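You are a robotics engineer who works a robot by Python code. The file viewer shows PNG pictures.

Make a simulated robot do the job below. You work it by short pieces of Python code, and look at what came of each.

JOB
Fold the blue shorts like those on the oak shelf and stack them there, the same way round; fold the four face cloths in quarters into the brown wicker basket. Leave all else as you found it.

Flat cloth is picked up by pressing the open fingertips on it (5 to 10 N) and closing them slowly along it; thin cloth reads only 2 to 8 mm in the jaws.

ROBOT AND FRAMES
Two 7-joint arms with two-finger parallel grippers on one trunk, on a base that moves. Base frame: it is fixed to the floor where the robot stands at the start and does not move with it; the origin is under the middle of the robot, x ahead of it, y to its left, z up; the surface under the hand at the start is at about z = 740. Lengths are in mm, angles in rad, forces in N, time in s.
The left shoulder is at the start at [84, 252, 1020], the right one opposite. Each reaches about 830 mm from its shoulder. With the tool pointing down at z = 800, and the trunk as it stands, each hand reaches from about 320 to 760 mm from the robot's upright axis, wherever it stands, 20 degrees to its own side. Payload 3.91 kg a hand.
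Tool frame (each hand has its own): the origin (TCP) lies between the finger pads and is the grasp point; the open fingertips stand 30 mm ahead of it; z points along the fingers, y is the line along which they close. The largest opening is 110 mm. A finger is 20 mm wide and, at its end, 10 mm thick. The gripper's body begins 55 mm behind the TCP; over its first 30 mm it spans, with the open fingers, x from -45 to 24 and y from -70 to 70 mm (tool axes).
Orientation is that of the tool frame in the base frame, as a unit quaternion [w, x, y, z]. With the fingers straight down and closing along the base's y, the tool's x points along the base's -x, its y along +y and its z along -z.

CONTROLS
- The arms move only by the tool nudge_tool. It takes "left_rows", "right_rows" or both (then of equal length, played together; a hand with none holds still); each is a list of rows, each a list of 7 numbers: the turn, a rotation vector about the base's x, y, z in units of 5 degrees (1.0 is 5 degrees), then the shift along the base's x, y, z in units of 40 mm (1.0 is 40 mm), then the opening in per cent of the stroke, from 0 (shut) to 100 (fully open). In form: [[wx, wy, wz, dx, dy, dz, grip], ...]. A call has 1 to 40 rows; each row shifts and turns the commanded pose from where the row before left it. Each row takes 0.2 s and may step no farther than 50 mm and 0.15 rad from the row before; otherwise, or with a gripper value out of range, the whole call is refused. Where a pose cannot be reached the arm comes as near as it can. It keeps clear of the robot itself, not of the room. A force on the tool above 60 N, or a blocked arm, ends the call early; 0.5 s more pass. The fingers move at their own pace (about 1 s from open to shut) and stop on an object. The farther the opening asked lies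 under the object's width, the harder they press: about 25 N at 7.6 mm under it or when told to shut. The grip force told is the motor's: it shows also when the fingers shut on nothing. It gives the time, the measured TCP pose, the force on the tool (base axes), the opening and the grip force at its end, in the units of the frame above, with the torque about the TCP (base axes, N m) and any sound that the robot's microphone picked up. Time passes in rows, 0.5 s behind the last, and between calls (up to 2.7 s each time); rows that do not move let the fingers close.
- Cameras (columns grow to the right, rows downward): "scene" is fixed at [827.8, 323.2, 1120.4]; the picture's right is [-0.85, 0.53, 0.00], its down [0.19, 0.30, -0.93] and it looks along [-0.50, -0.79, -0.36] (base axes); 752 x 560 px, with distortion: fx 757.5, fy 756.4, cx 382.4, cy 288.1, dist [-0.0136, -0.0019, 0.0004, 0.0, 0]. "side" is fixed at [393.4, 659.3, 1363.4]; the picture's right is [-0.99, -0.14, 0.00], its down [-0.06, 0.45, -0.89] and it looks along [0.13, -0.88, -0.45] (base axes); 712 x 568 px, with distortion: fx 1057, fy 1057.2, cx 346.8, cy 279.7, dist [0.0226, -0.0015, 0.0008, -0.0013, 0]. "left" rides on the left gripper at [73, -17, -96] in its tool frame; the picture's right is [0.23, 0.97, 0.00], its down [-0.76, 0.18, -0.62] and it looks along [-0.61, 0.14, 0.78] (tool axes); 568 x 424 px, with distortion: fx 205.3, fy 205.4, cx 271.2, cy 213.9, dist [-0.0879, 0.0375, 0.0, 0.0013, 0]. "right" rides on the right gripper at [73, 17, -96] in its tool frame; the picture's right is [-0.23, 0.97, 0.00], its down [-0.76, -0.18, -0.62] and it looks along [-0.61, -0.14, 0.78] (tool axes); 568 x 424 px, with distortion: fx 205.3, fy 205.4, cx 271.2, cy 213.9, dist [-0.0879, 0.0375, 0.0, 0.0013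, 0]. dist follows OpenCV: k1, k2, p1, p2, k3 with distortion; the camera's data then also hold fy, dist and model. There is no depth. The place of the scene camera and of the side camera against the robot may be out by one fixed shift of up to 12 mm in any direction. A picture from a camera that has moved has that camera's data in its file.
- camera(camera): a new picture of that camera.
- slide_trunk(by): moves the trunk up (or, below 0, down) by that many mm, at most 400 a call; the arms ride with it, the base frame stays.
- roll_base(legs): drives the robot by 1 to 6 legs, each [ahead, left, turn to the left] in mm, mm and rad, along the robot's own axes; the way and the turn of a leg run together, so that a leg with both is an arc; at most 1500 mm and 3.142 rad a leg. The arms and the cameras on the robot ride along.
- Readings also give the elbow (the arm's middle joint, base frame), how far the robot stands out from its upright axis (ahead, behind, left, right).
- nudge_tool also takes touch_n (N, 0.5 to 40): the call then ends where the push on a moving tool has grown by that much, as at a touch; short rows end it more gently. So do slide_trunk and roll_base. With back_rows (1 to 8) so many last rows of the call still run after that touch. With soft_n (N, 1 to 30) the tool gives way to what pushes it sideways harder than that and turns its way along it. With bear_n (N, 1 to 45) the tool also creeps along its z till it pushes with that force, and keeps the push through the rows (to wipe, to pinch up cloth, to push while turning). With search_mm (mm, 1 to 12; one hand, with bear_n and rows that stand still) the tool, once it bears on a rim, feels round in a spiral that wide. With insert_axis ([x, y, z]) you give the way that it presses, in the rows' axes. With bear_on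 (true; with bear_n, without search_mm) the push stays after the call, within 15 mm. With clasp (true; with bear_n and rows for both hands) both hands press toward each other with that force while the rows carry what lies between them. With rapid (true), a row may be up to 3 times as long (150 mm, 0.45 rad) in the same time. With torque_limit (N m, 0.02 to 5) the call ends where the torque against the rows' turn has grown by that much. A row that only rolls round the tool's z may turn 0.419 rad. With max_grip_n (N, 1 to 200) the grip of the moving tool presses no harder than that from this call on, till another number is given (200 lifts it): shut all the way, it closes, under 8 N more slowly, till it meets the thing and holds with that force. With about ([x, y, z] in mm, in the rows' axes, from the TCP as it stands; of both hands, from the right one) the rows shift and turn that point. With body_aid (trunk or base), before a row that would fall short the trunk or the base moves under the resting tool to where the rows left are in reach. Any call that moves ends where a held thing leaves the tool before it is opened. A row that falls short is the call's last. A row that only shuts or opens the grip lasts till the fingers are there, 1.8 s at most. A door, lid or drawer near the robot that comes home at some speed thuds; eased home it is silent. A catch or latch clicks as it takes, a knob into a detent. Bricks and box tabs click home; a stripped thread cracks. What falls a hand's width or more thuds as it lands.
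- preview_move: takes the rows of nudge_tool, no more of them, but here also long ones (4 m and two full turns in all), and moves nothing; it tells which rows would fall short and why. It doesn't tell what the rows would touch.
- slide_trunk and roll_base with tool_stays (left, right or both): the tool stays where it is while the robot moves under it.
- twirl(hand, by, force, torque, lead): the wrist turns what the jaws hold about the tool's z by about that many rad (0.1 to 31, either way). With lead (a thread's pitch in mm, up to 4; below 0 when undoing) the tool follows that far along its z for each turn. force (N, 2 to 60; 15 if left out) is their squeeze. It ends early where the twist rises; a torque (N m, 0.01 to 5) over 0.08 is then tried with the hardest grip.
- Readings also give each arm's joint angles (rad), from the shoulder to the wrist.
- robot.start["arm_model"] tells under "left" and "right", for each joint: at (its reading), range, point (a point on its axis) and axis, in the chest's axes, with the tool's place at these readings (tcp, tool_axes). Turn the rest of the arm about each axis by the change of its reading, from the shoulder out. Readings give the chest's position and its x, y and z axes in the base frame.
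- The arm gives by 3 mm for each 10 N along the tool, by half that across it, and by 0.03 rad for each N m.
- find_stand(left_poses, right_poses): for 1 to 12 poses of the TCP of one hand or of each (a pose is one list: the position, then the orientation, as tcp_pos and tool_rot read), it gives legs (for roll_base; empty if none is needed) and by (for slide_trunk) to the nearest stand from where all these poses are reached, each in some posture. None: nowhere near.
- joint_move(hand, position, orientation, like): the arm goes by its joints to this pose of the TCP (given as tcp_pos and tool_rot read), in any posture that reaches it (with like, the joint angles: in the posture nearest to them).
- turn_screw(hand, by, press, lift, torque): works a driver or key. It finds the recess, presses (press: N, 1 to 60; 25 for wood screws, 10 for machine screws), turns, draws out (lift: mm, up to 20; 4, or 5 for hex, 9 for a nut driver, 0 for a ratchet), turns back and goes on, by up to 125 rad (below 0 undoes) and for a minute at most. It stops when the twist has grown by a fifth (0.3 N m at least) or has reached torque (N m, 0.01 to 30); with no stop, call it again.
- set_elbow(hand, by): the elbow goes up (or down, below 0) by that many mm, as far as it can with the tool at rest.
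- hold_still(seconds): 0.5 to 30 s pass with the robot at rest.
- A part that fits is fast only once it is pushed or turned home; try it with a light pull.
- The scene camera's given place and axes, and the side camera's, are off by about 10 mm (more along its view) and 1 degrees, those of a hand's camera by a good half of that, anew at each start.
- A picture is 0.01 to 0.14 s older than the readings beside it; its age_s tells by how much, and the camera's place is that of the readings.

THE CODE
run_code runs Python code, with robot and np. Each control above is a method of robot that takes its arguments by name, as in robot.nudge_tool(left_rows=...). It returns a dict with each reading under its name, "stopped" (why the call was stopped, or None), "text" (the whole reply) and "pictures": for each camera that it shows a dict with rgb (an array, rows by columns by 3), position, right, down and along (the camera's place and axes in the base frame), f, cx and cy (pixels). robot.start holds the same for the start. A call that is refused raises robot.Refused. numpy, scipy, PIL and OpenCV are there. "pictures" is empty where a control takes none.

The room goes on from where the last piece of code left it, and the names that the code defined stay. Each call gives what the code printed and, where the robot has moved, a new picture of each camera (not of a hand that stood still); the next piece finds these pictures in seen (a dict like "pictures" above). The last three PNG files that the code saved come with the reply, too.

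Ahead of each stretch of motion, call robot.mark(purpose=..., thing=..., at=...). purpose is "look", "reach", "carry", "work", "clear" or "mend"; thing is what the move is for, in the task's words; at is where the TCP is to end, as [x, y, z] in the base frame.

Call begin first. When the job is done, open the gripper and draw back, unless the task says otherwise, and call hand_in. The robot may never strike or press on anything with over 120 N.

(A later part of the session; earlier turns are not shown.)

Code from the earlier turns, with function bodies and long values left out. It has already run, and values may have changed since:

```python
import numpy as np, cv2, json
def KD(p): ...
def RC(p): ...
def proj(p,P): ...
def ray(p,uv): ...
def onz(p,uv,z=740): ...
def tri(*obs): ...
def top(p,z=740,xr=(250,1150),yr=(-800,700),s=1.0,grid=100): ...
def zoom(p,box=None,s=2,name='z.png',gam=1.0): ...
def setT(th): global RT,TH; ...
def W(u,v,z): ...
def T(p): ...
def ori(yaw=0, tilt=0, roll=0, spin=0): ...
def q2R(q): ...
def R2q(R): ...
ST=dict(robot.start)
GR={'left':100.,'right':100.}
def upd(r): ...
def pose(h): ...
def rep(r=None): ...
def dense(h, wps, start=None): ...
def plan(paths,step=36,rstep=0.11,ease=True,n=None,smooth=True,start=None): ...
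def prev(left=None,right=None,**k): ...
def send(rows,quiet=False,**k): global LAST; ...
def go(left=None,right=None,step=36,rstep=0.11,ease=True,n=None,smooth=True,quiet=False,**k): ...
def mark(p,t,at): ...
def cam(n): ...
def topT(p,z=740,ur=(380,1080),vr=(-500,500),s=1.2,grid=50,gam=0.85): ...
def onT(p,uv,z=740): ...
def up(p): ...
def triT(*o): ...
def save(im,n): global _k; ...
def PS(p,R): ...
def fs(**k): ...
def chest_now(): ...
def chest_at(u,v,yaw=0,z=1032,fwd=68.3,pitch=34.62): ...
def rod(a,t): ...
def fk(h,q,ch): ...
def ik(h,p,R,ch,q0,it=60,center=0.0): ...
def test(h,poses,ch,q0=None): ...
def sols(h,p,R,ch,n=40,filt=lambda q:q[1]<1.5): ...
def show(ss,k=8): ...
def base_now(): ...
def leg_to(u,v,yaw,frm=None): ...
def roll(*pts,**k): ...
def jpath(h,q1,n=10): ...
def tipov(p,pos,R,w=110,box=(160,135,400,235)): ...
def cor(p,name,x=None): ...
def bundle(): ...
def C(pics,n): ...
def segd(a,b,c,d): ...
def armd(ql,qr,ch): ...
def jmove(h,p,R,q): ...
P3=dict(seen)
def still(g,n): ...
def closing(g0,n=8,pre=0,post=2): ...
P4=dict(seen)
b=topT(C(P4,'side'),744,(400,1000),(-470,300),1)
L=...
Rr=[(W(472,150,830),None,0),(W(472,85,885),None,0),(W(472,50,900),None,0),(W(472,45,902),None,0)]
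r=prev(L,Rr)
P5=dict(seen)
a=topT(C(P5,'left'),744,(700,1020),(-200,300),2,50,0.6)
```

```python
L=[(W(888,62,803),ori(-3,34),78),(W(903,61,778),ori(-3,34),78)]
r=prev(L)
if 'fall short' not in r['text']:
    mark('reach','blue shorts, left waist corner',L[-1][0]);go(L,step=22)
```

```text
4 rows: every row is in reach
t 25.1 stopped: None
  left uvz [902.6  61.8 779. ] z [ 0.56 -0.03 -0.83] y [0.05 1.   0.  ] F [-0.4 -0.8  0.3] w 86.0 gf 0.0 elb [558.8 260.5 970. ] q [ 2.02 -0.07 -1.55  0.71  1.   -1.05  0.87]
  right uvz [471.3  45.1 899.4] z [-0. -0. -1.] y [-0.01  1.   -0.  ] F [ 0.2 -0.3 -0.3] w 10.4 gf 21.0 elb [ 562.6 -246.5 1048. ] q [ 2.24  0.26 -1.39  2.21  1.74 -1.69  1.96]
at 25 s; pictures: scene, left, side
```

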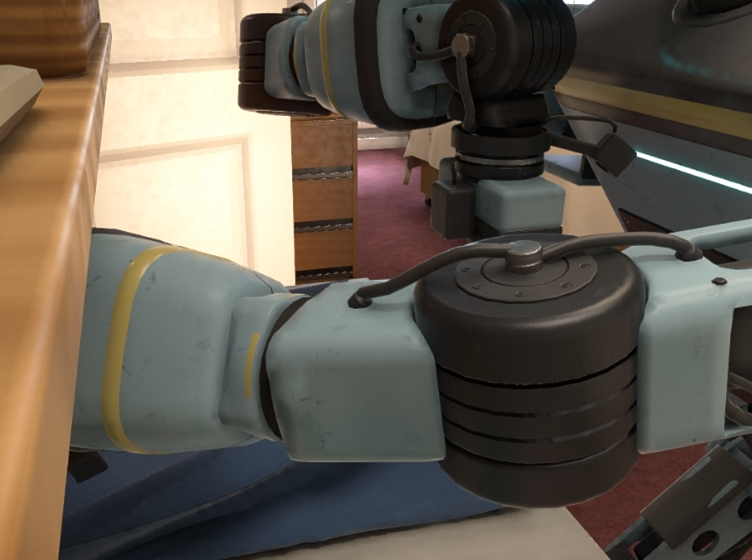

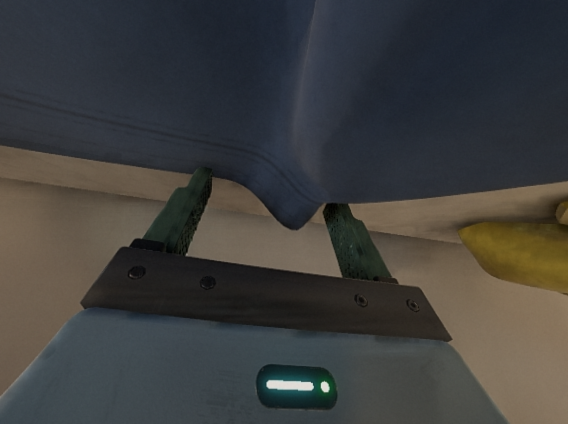

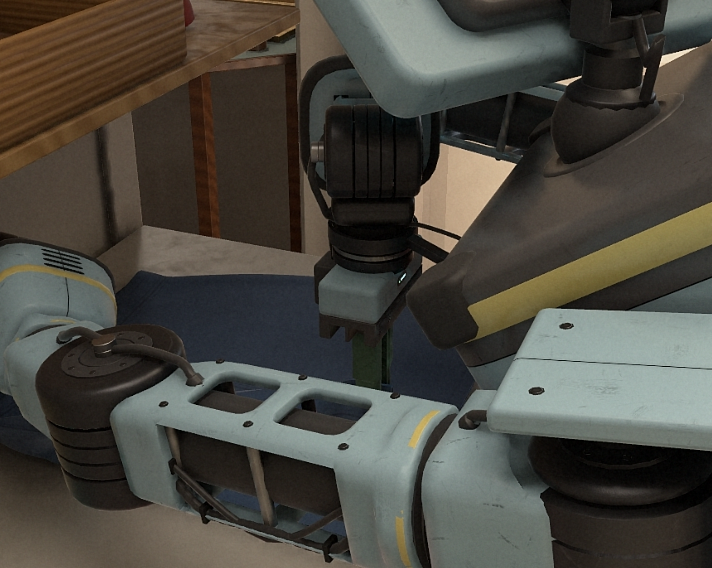

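```python
P6=dict(seen)
print(triT((C(P5,'left'),(263,189)),(C(P6,'left'),(296,230))),triT((C(P5,'left'),(275,168)),(C(P6,'left'),(324,203))))
zoom(P6['left'],(150,100,400,260),5,'a.png',0.55)
```

```text
(array([913.2,  80.1, 781.1]), [0.6, 0.6]) (array([881.7,  87.1, 771.6]), [1.3, 1.3])
at 25 s; pictures: a_12.png
```

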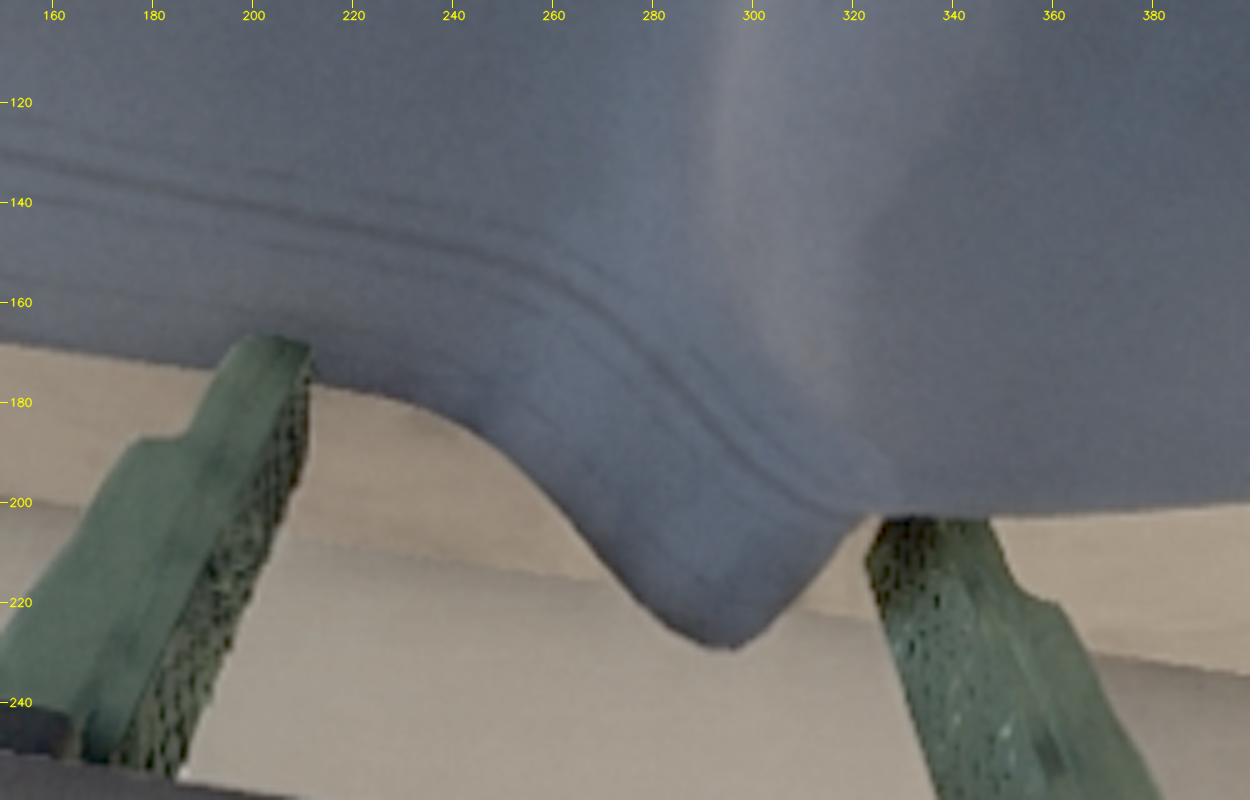

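```python
r=send({'left_rows':plan({'left':[(W(902,66,778),None,0)]},n=6,ease=False)['left_rows']+still(0,2)})
```

```text
t 33.7 stopped: None
  left uvz [901.9  64.6 778.4] z [ 0.56 -0.03 -0.83] y [ 0.05  1.   -0.01] F [-0.5 -3.   3.6] w 7.2 gf 7.9 elb [559.6 266.6 969. ] q [ 2.02 -0.05 -1.54  0.74  1.   -1.05  0.87]
  right uvz [471.2  44.8 899.4] z [-0. -0. -1.] y [-0.01  1.   -0.  ] F [ 0.2  0.1 -0.4] w 10.4 gf 21.3 elb [ 562.9 -247.4 1047.9] q [ 2.24  0.26 -1.39  2.21  1.74 -1.69  1.96]
at 34 s; pictures: scene, left, side
```

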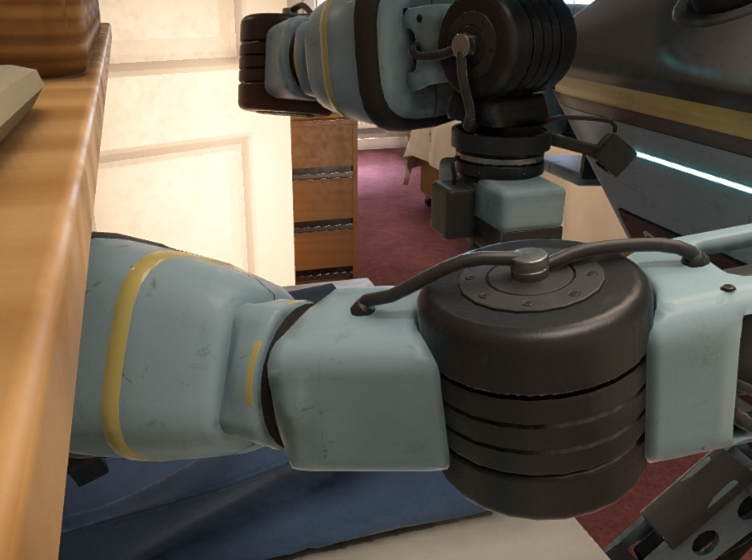

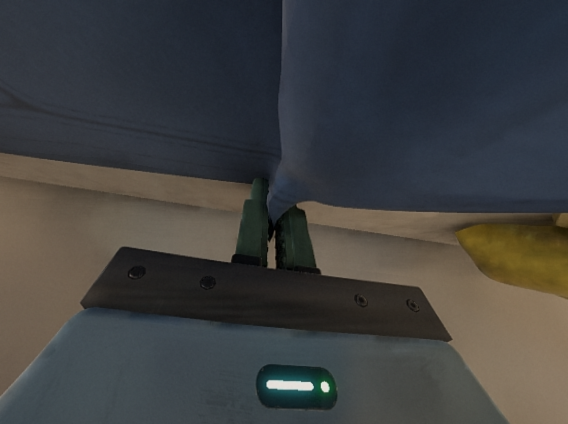

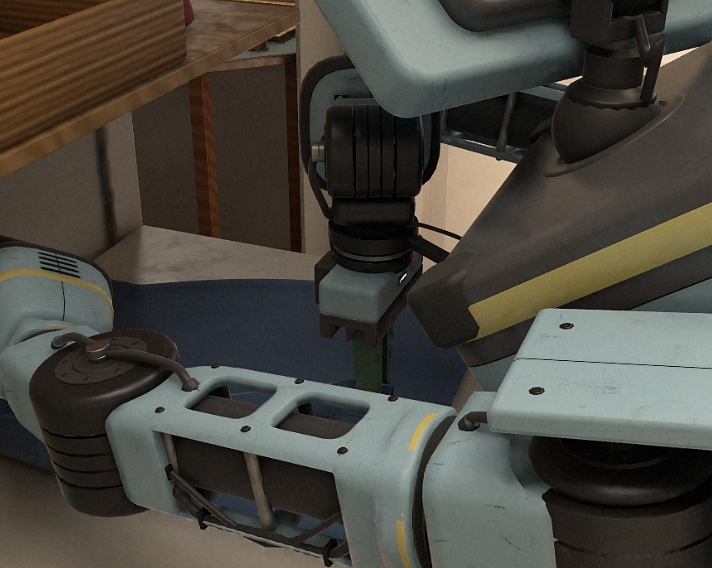

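```python
P7=dict(seen);P7['right']=cam('right')
a=topT(C(P7,'left'),744,(400,1020),(-470,300),1,50,0.6);b=topT(C(P7,'side'),744,(400,1020),(-470,300),1,50,0.6)
c=topT(C(P7,'right'),744,(400,1020),(-470,300),1,50,0.6);d=topT(C(P7,'scene'),744,(400,1020),(-470,300),1,50,0.6)
save(np.vstack([np.hstack([a,b]),np.hstack([c,d])]),'t.png')
zoom(P7['left'],(170,120,380,280),5,'a.png',0.55)
```

```text
at 34 s; pictures: t_13.png, a_14.png
```

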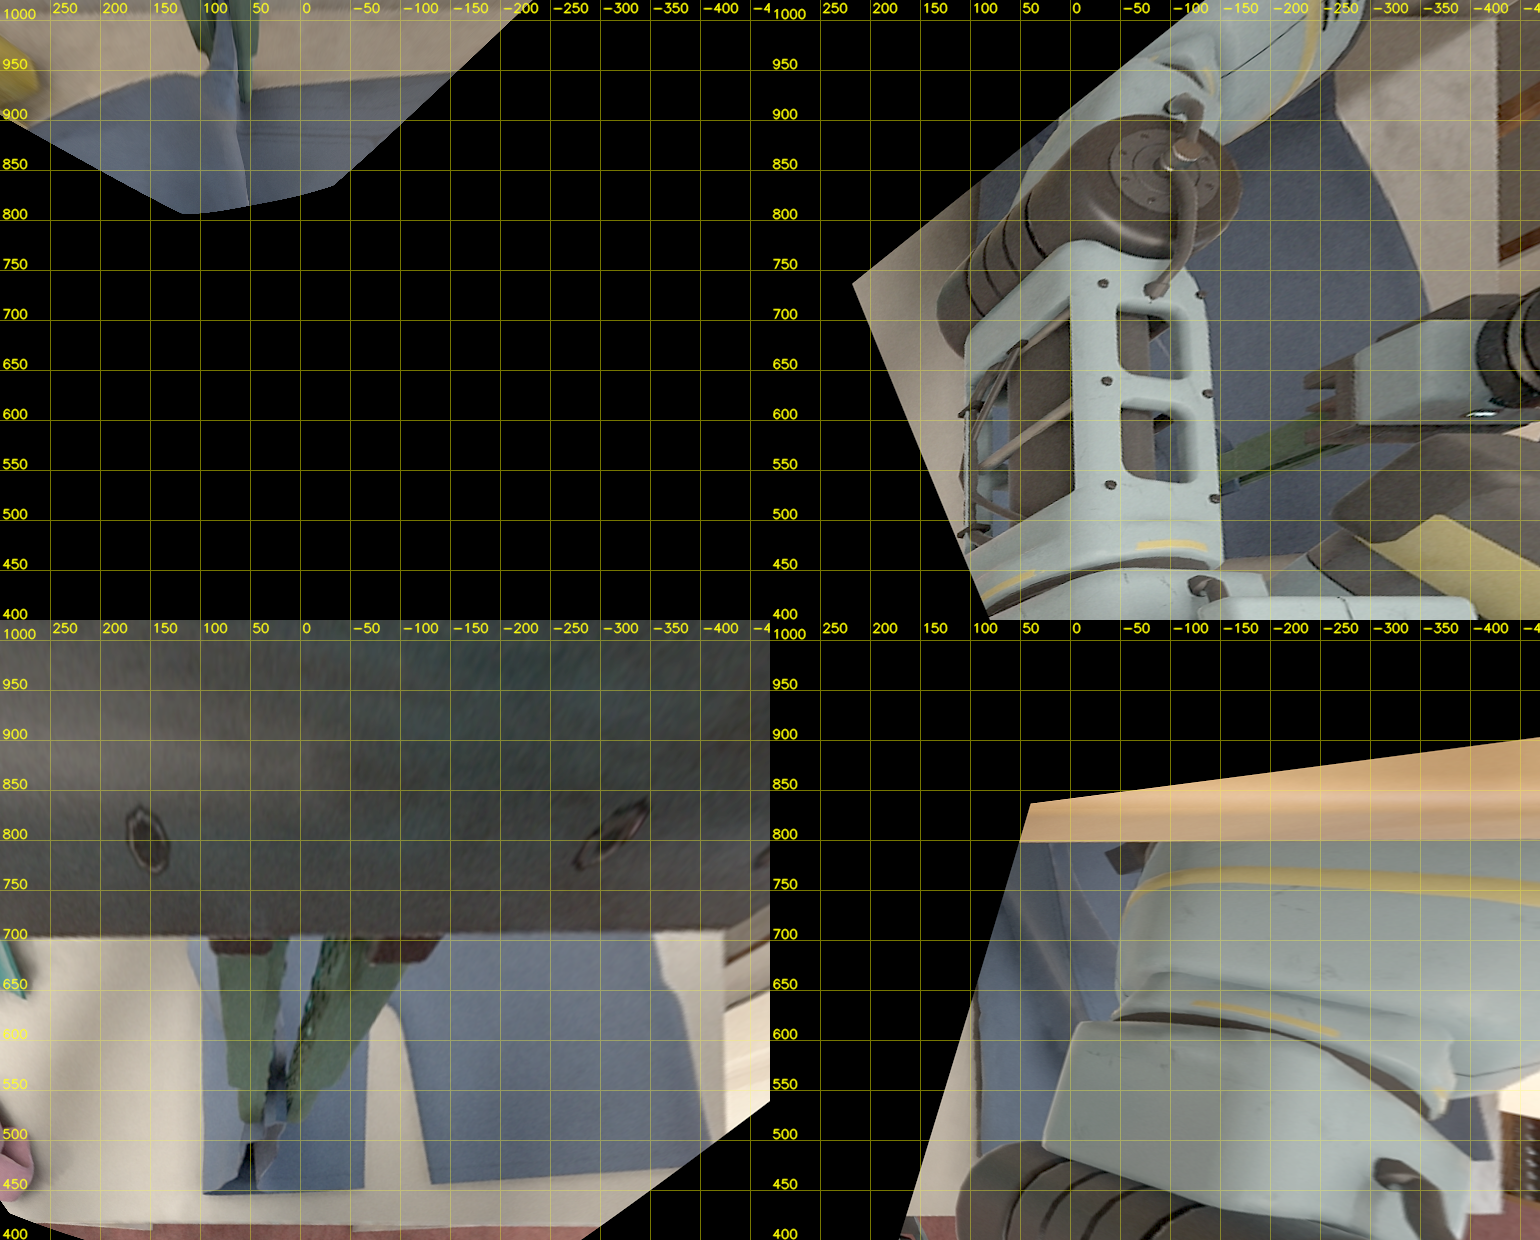

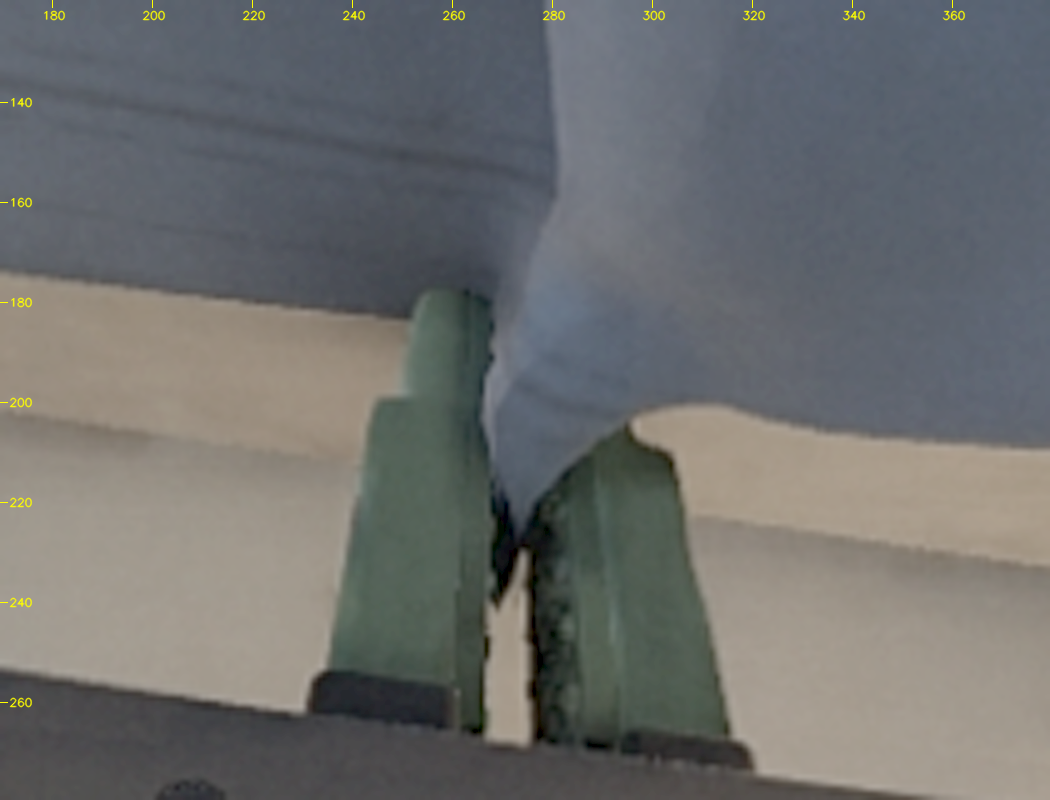

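```python
print('knee',triT((C(P3,'right'),(142,59)),(C(P4,'right'),(97,41)),(C(P5,'right'),(196,29))))
ch=chest_at(172,-160)
test('left',[(W(922,-175,840),ori(-8,45)),(W(917,-193,778),ori(-12,45))],ch)
test('right',[(W(490,-235,940),ori(0,0)),(W(490,-345,780),ori(0,0))],ch)
L=[(W(902,58,810),ori(-3,39),0),(W(900,40,842),ori(-5,45),0)];Rr=[(W(470,15,920),None,0),(W(468,-20,938),None,0)]
r=prev(L,Rr)
if 'fall short' not in r['text']:
    mark('work','blue shorts, fold in half lengthwise',L[-1][0]);go(L,Rr,step=20)
```

```text
knee (array([317. , -89.7, 447.3]), [1.2, 1.0, 0.3])
left [ 922. -175.  840.] err 0.0 0.0 q [ 2.09  0.05 -1.58  1.01  0.85 -1.03  1.03] elbow [590.  79. 993.] wrist [ 789. -156.  974.]
left [ 917. -193.  778.] err 0.0 0.0 q [ 2.    0.01 -1.62  0.94  0.8  -0.9   1.01] elbow [584.  64. 960.] wrist [ 786. -165.  912.]
right [ 490. -235.  940.] err 0.0 0.0 q [ 2.3   0.44 -1.28  2.32  1.89 -1.75  1.92] elbow [ 567. -527. 1067.] wrist [ 490. -235. 1130.]
right [ 490. -345.  780.] err 14.3 0.031 q [ 1.92  0.89 -1.53  2.48  1.37 -1.61  1.62] elbow [ 483. -651.  964.] wrist [ 507. -343.  967.]
4 rows: right hand would fall short: row 4 (row 4: the arm would meet the robot's body; short by 13.0 mm and 0.0 rad; the last pose is in reach with the trunk moved by -50.0 mm; with body_aid the robot looks for a place from which the rows are in reach)
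at 34 s; pictures: scene, side
```

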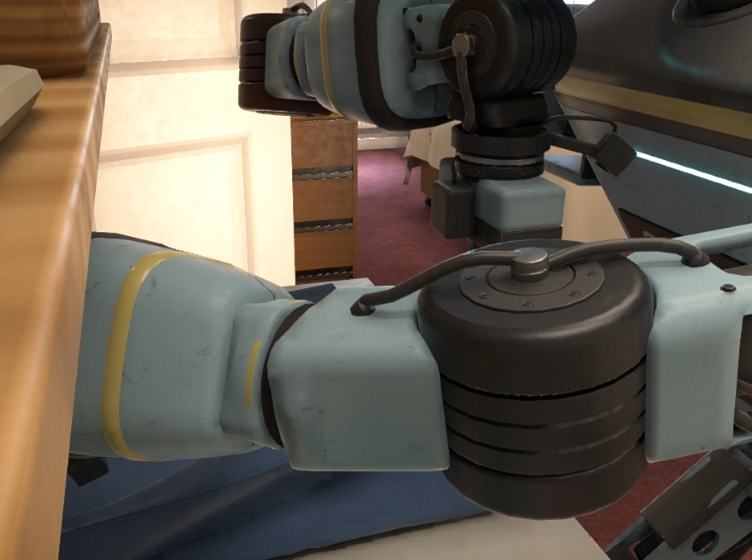

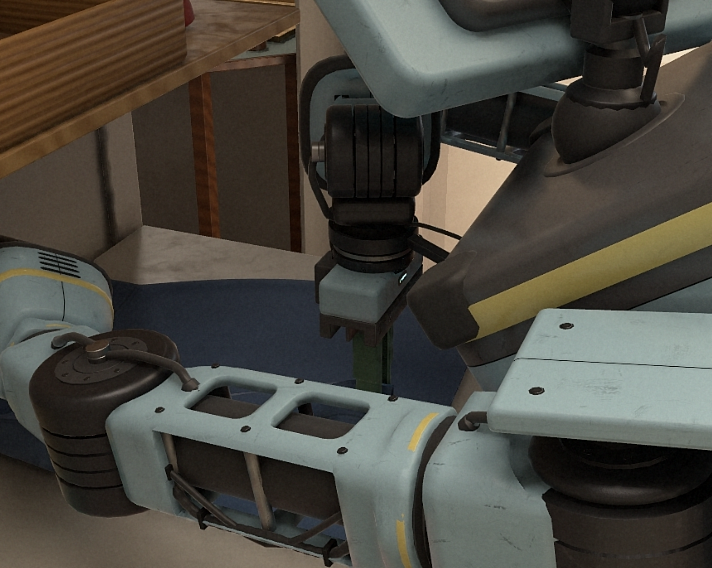

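```python
L=[(W(902,58,810),ori(-3,39),0),(W(903,40,842),ori(-5,45),0)];Rr=[(W(472,15,918),ori(0,-7),0),(W(473,-20,932),ori(0,-14),0)]
r=prev(L,Rr)
if 'fall short' not in r['text']:
    mark('work','blue shorts, fold in half lengthwise',L[-1][0]);r=go(L,Rr,step=20)
    if not r['stopped'] and ST['left_gripper_width']>2:
        mark('work','blue shorts, fold in half lengthwise',W(917,-165,842));roll((164,-145,0.4))
```

```text
4 rows: every row is in reach
t 35.2 stopped: None
  left uvz [903.7  41.2 840.7] z [ 0.7  -0.05 -0.71] y [0.08 1.   0.01] F [-1.  -1.8 -1.5] w 6.9 gf 7.3 elb [563.9 280.3 995.9] q [ 2.1  -0.01 -1.6   0.92  0.86 -1.04  1.06]
  right uvz [473.6 -19.7 932.1] z [-0.23  0.   -0.97] y [0. 1. 0.] F [ 0.5  0.  -0.4] w 10.4 gf 21.7 elb [ 543.4 -317.7 1039. ] q [ 2.2   0.48 -1.27  2.2   2.02 -1.76  1.81]
t 38.2 stopped: None
  left uvz [ 916.8 -159.   840.6] z [ 0.7  -0.05 -0.71] y [0.08 1.   0.01] F [-0.2 -1.4 -1.4] w 6.9 gf 7.0 elb [576.   78.8 996.2] q [ 2.1  -0.01 -1.6   0.92  0.86 -1.04  1.06]
  right uvz [ 486.2 -221.1  932.1] z [-0.24 -0.   -0.97] y [ 0.  1. -0.] F [ 0.4  0.  -0.1] w 10.4 gf 21.0 elb [ 557.9 -518.7 1039. ] q [ 2.2   0.48 -1.27  2.2   2.02 -1.76  1.81]
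base (np.float64(164.2), np.float64(-143.8), np.float64(0.3)) [780.0, 320.0, 310.0, 450.0] chest [ 230.4 -141.3 1032.8]
at 39 s; pictures: scene, right, left, side
```

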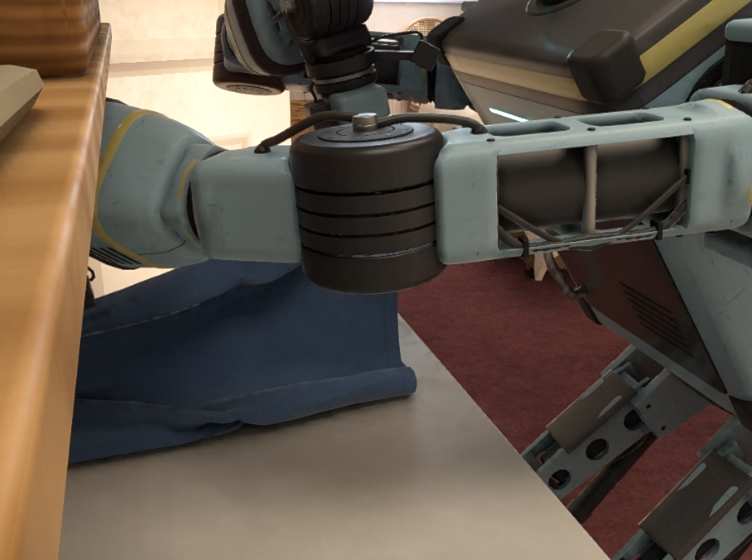

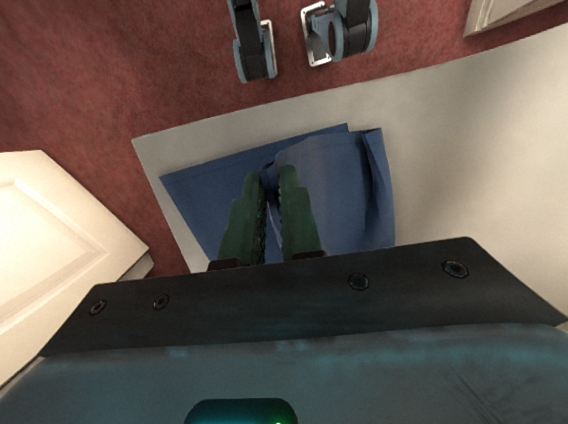

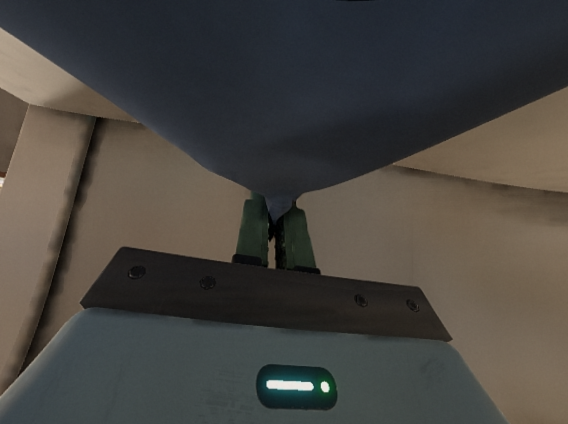

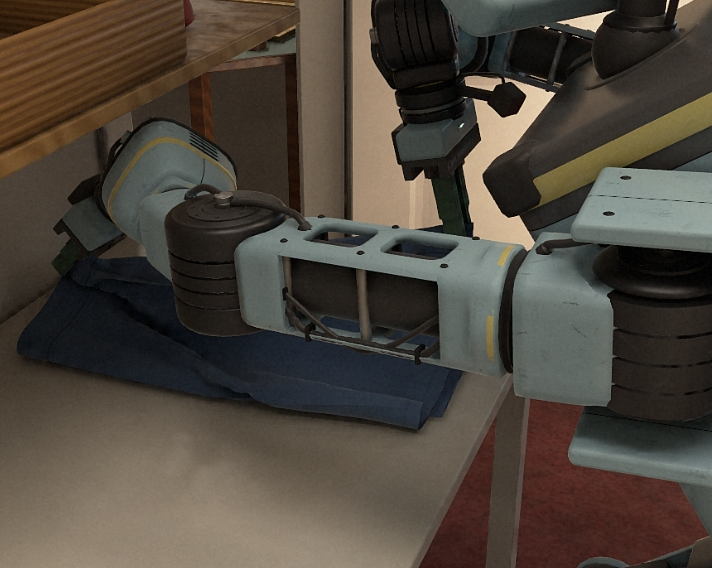

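```python
P8=dict(seen)
b=topT(C(P8,'side'),744,(400,1020),(-470,100),1,50,0.6)
c=topT(C(P8,'right'),744,(400,1020),(-470,100),1,50,0.6);d=topT(C(P8,'scene'),744,(400,1020),(-470,100),1,50,0.6)
save(np.hstack([b,c,d]),'t.png')
zoom(P8['side'],(0,220,480,450),3,'a.png',0.55)
zoom(P8['scene'],(50,230,450,480),3,'b.png',0.55)
print(onT(C(P8,'right'),[(160,177),(347,123),(382,128)],744))
```

```text
[[ 479.3 -410.1  744. ]
 [ 462.1 -129.9  744. ]
 [ 476.7  -86.   744. ]]
at 39 s; pictures: t_15.png, a_16.png, b_17.png
```

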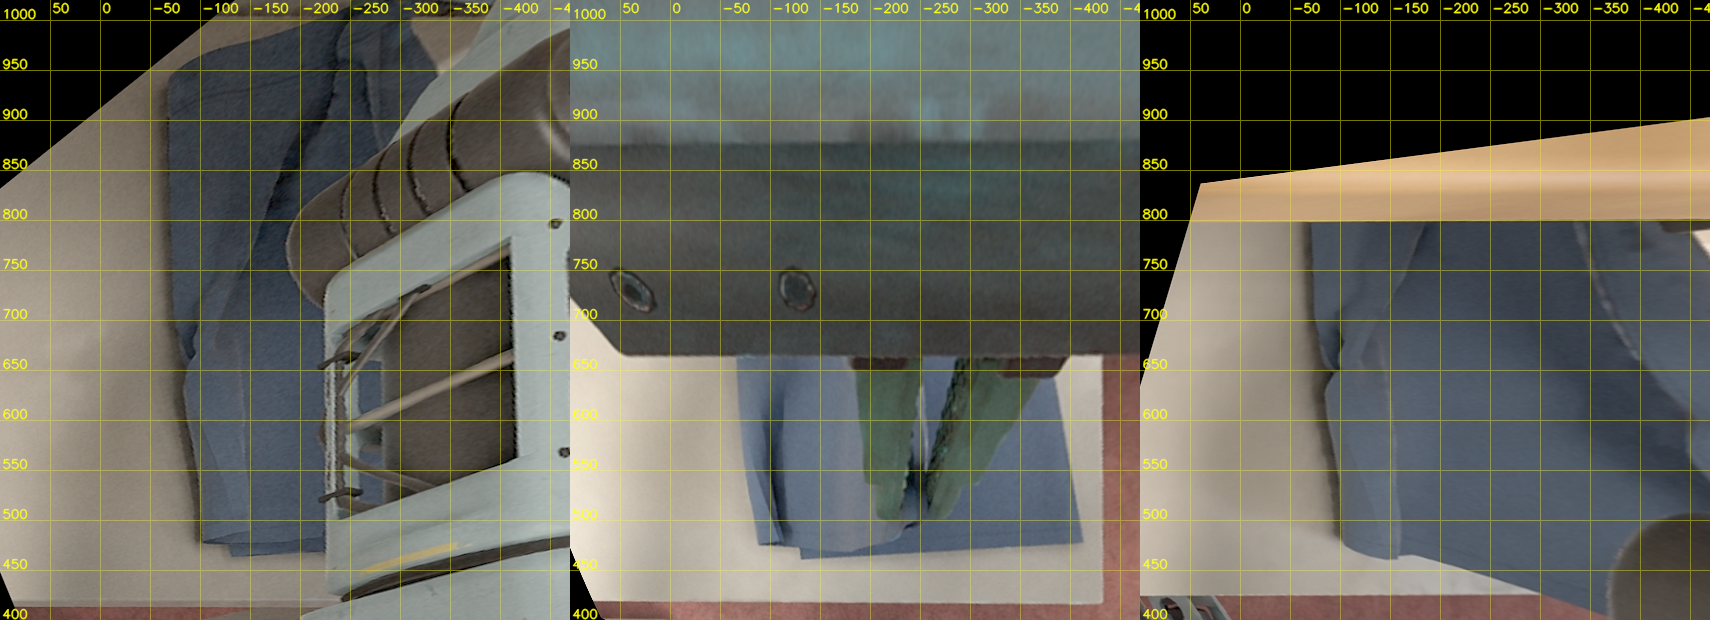

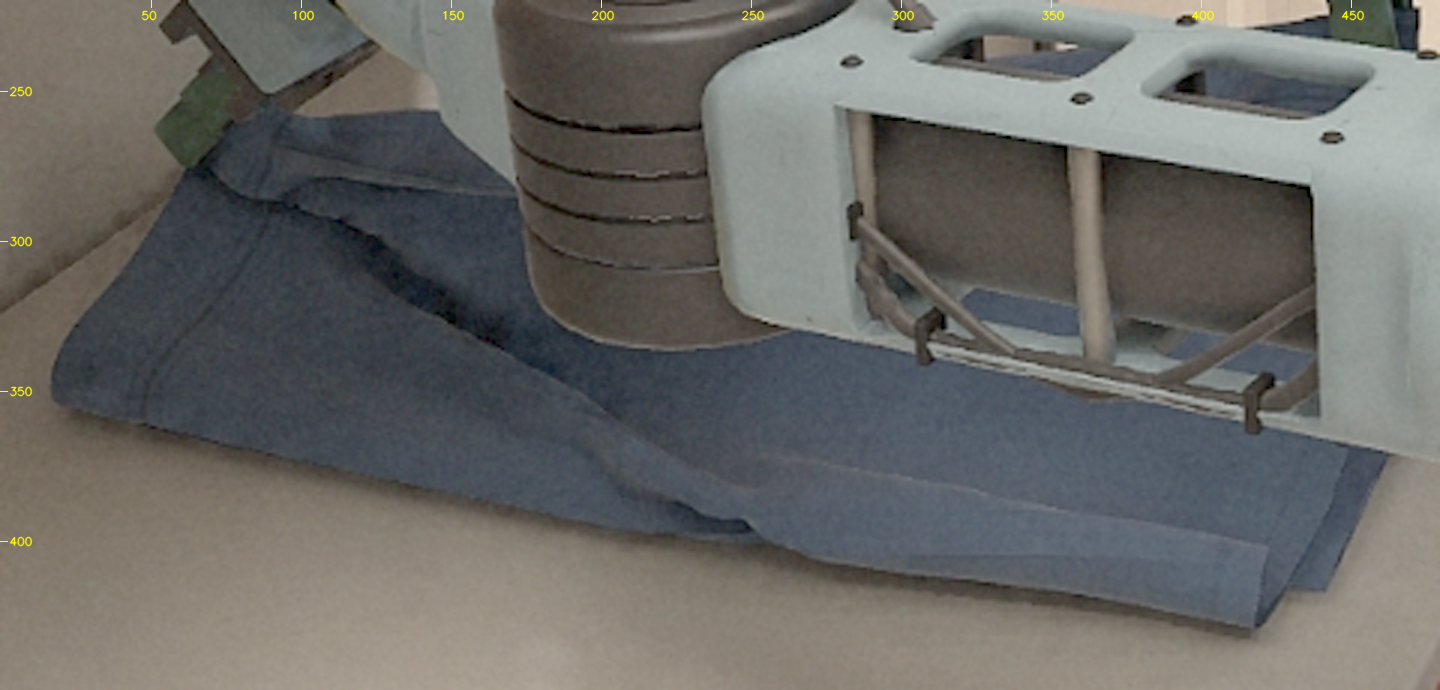

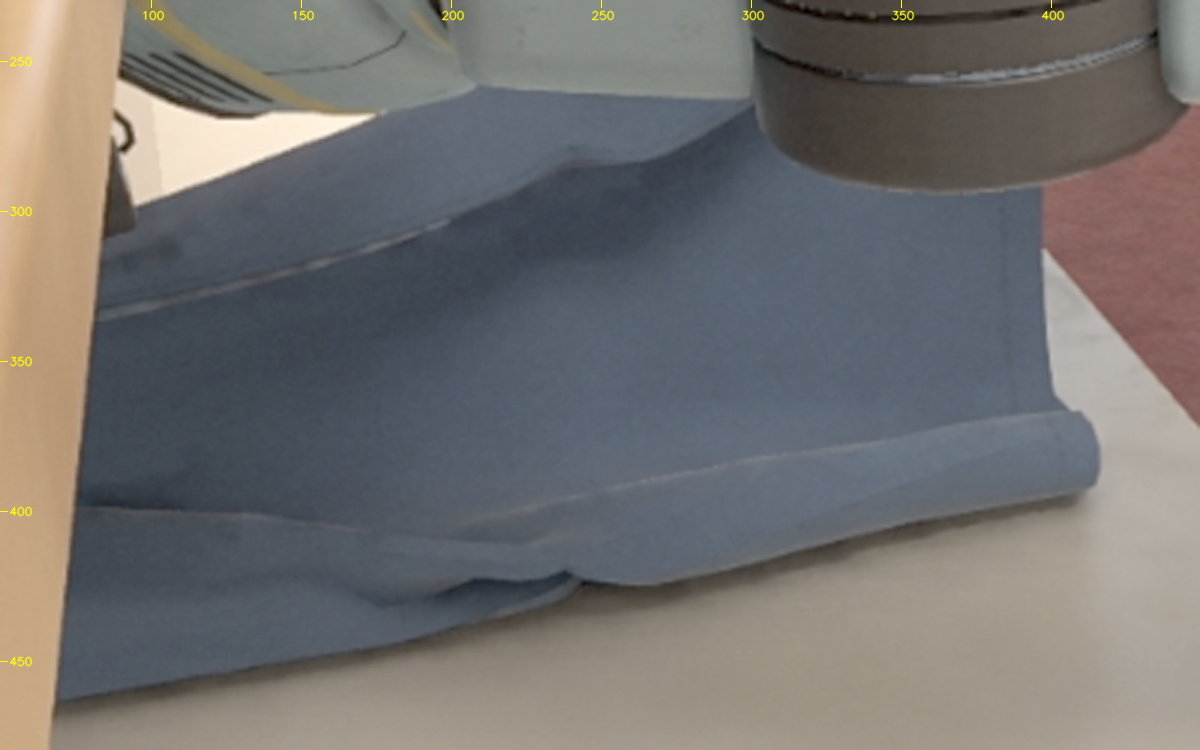

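```python
L=[(W(919,-175,828),ori(-7,45),0),(W(921,-190,805),ori(-9,45),0),(W(921,-195,783),ori(-10,45),0)]
def tcp_for(tip,R): return np.array(tip)-R.apply([0,0,30])
Rr=[(tcp_for(W(490,-285,865),ori(0,-14,8)),ori(0,-14,8),0),(tcp_for(W(493,-330,805),ori(0,-13,17)),ori(0,-13,17),0),(tcp_for(W(494,-347,761),ori(0,-12,22)),ori(0,-12,22),0)]
r=prev(L,Rr)
if 'fall short' not in r['text']:
    mark('work','blue shorts, fold in half lengthwise',Rr[-1][0]);r=go(L,Rr,step=22)
```

```text
7 rows: every row is in reach
t 41.4 stopped: None
  left uvz [ 920.9 -195.2  784. ] z [ 0.7  -0.12 -0.71] y [ 0.17  0.99 -0.  ] F [-0.3 -1.6  1.2] w 7.2 gf 7.8 elb [564.6  35.4 962.1] q [ 1.99 -0.15 -1.59  0.7   0.84 -0.88  0.94]
  right uvz [ 499.5 -358.5  788.2] z [-0.19  0.37 -0.91] y [0.08 0.93 0.37] F [0.9 0.4 0.4] w 10.4 gf 21.1 elb [ 378.1 -695.4  961.1] q [ 1.66  1.22 -1.24  2.38  1.7  -1.33  1.13]
at 42 s; pictures: scene, right, left, side
```

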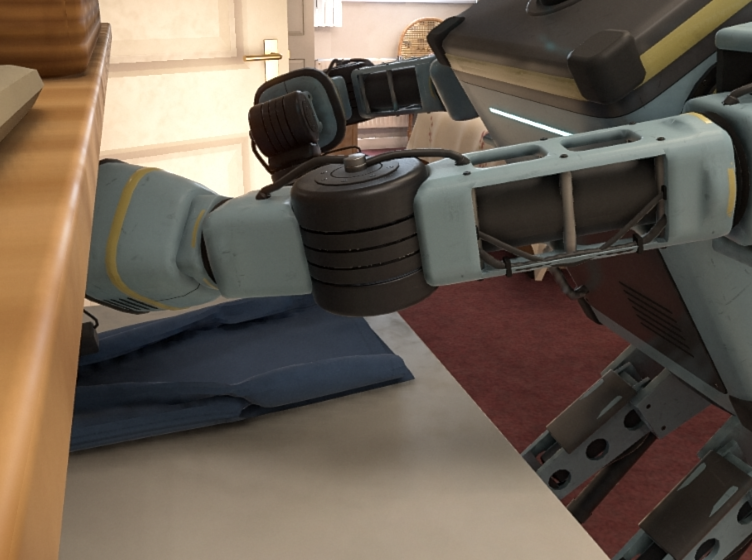

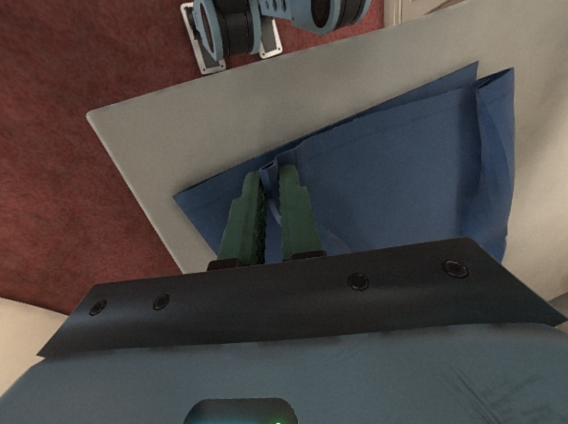

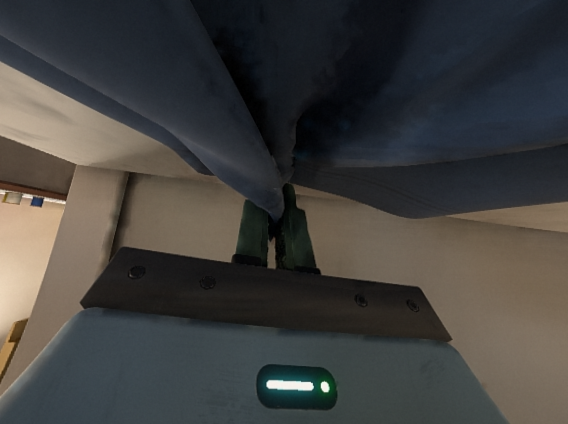

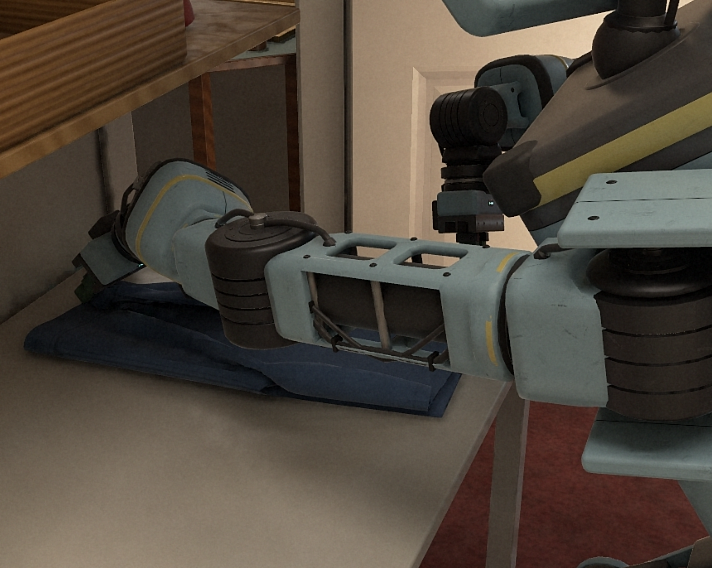

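```python
P9=dict(seen)
zoom(P9['side'],(0,240,480,440),3,'a.png',0.55)
zoom(P9['scene'],(50,270,450,470),3.5,'b.png',0.55)
zoom(P9['right'],(150,40,540,270),3.5,'c.png',0.55)
```

```text
at 42 s; pictures: a_18.png, b_19.png, c_20.png
```

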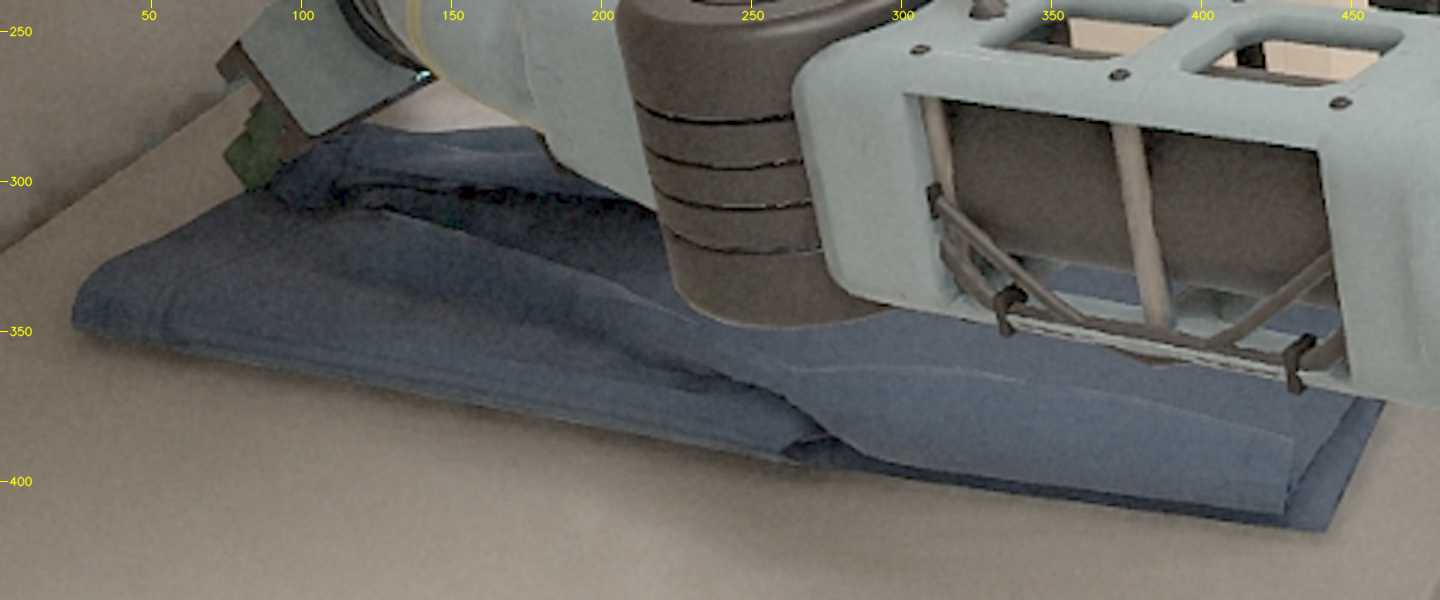

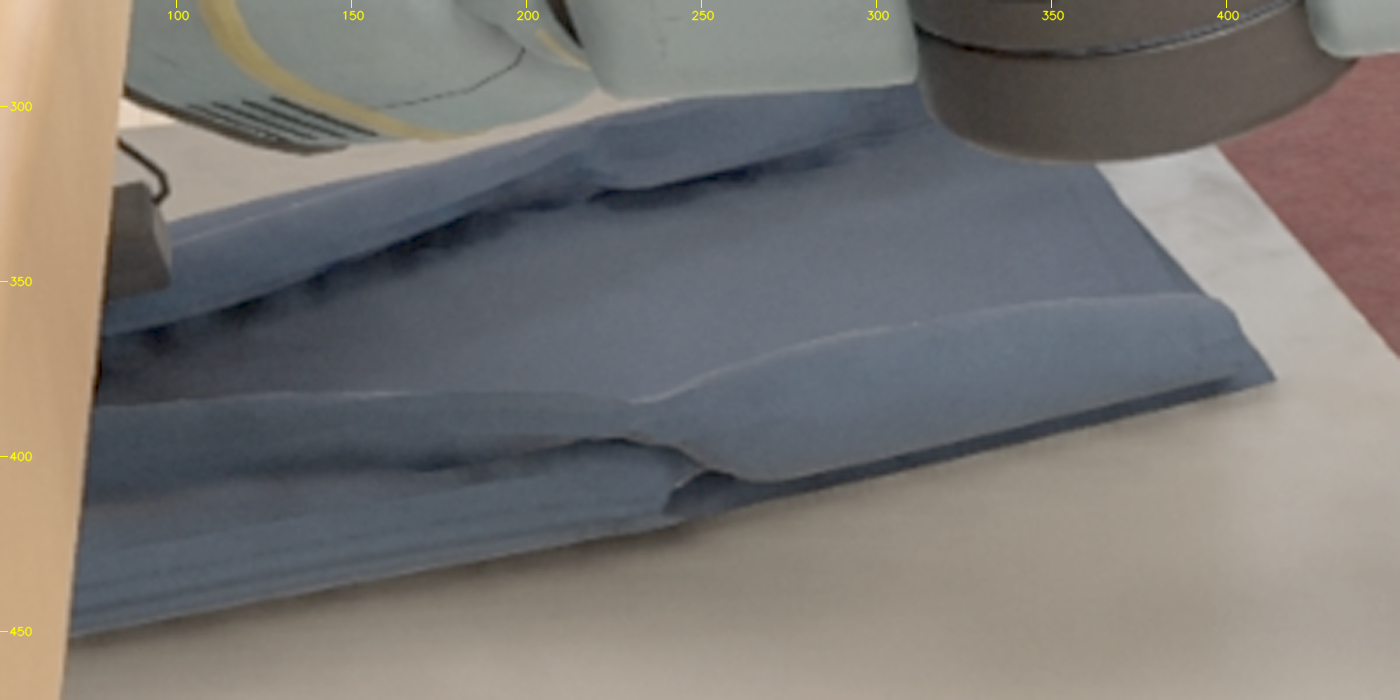

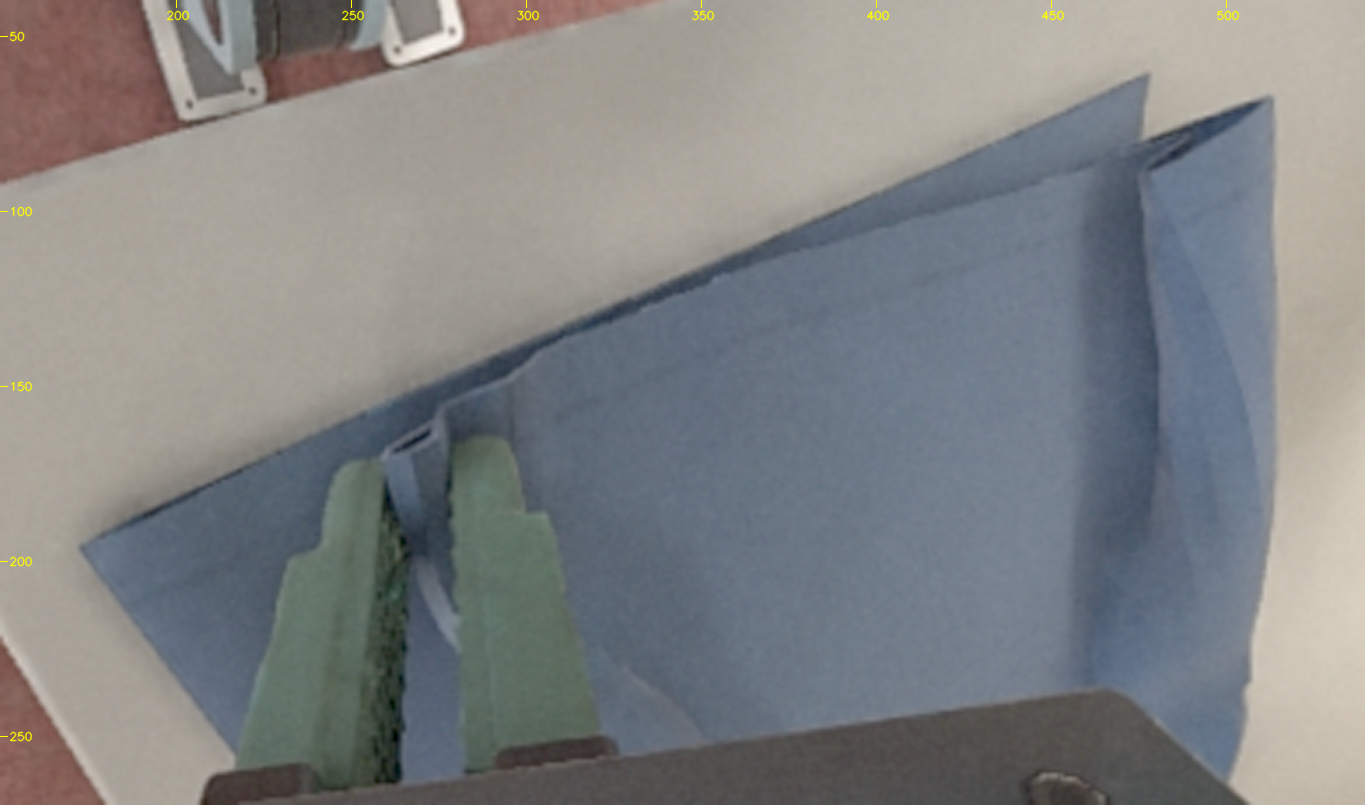

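```python
RR1=ori(0,-10,8);RR2=ori(0,-10,0)
L=[(W(921,-197,790),ori(-12,46),30),(W(921,-222,792),ori(-19,50),30),(W(921,-255,791),ori(-26,54),30)]
Rr=[(tcp_for(W(494,-352,763),RR1),RR1,42),(tcp_for(W(494,-385,760),RR2),RR2,42),(tcp_for(W(494,-432,759),RR2),RR2,42)]
r=prev(L,Rr)
if 'fall short' not in r['text']:
    mark('work','blue shorts, lay the edge flat',Rr[-1][0])
    a=plan({'left':L[:1],'right':Rr[:1]},n=4,ease=False)
    GR0=dict(GR);GR.update(left=30,right=42)
    b=plan({'left':L[1:],'right':Rr[1:]},step=15,start={'left':L[0][:2],'right':Rr[0][:2]})
    r=send({k:a[k]+b[k] for k in a})
```

```text
6 rows: every row is in reach
t 44.2 stopped: None
  left uvz [ 921.8 -254.8  789.9] z [ 0.73 -0.35 -0.59] y [0.44 0.9  0.01] F [ 0.4 -1.5 -0.7] w 33.3 gf 0.1 elb [558.4  16.3 955.1] q [ 1.97 -0.2  -1.61  0.62  0.87 -0.58  0.73]
  right uvz [ 499.8 -431.4  788.8] z [-0.17  0.   -0.98] y [-0.  1.  0.] F [-0.3  0.3  0.2] w 46.6 gf 0.1 elb [ 377.  -698.7  976.8] q [ 1.78  1.25 -1.31  2.4   1.57 -1.65  1.14]
at 44 s; pictures: scene, right, left, side
```

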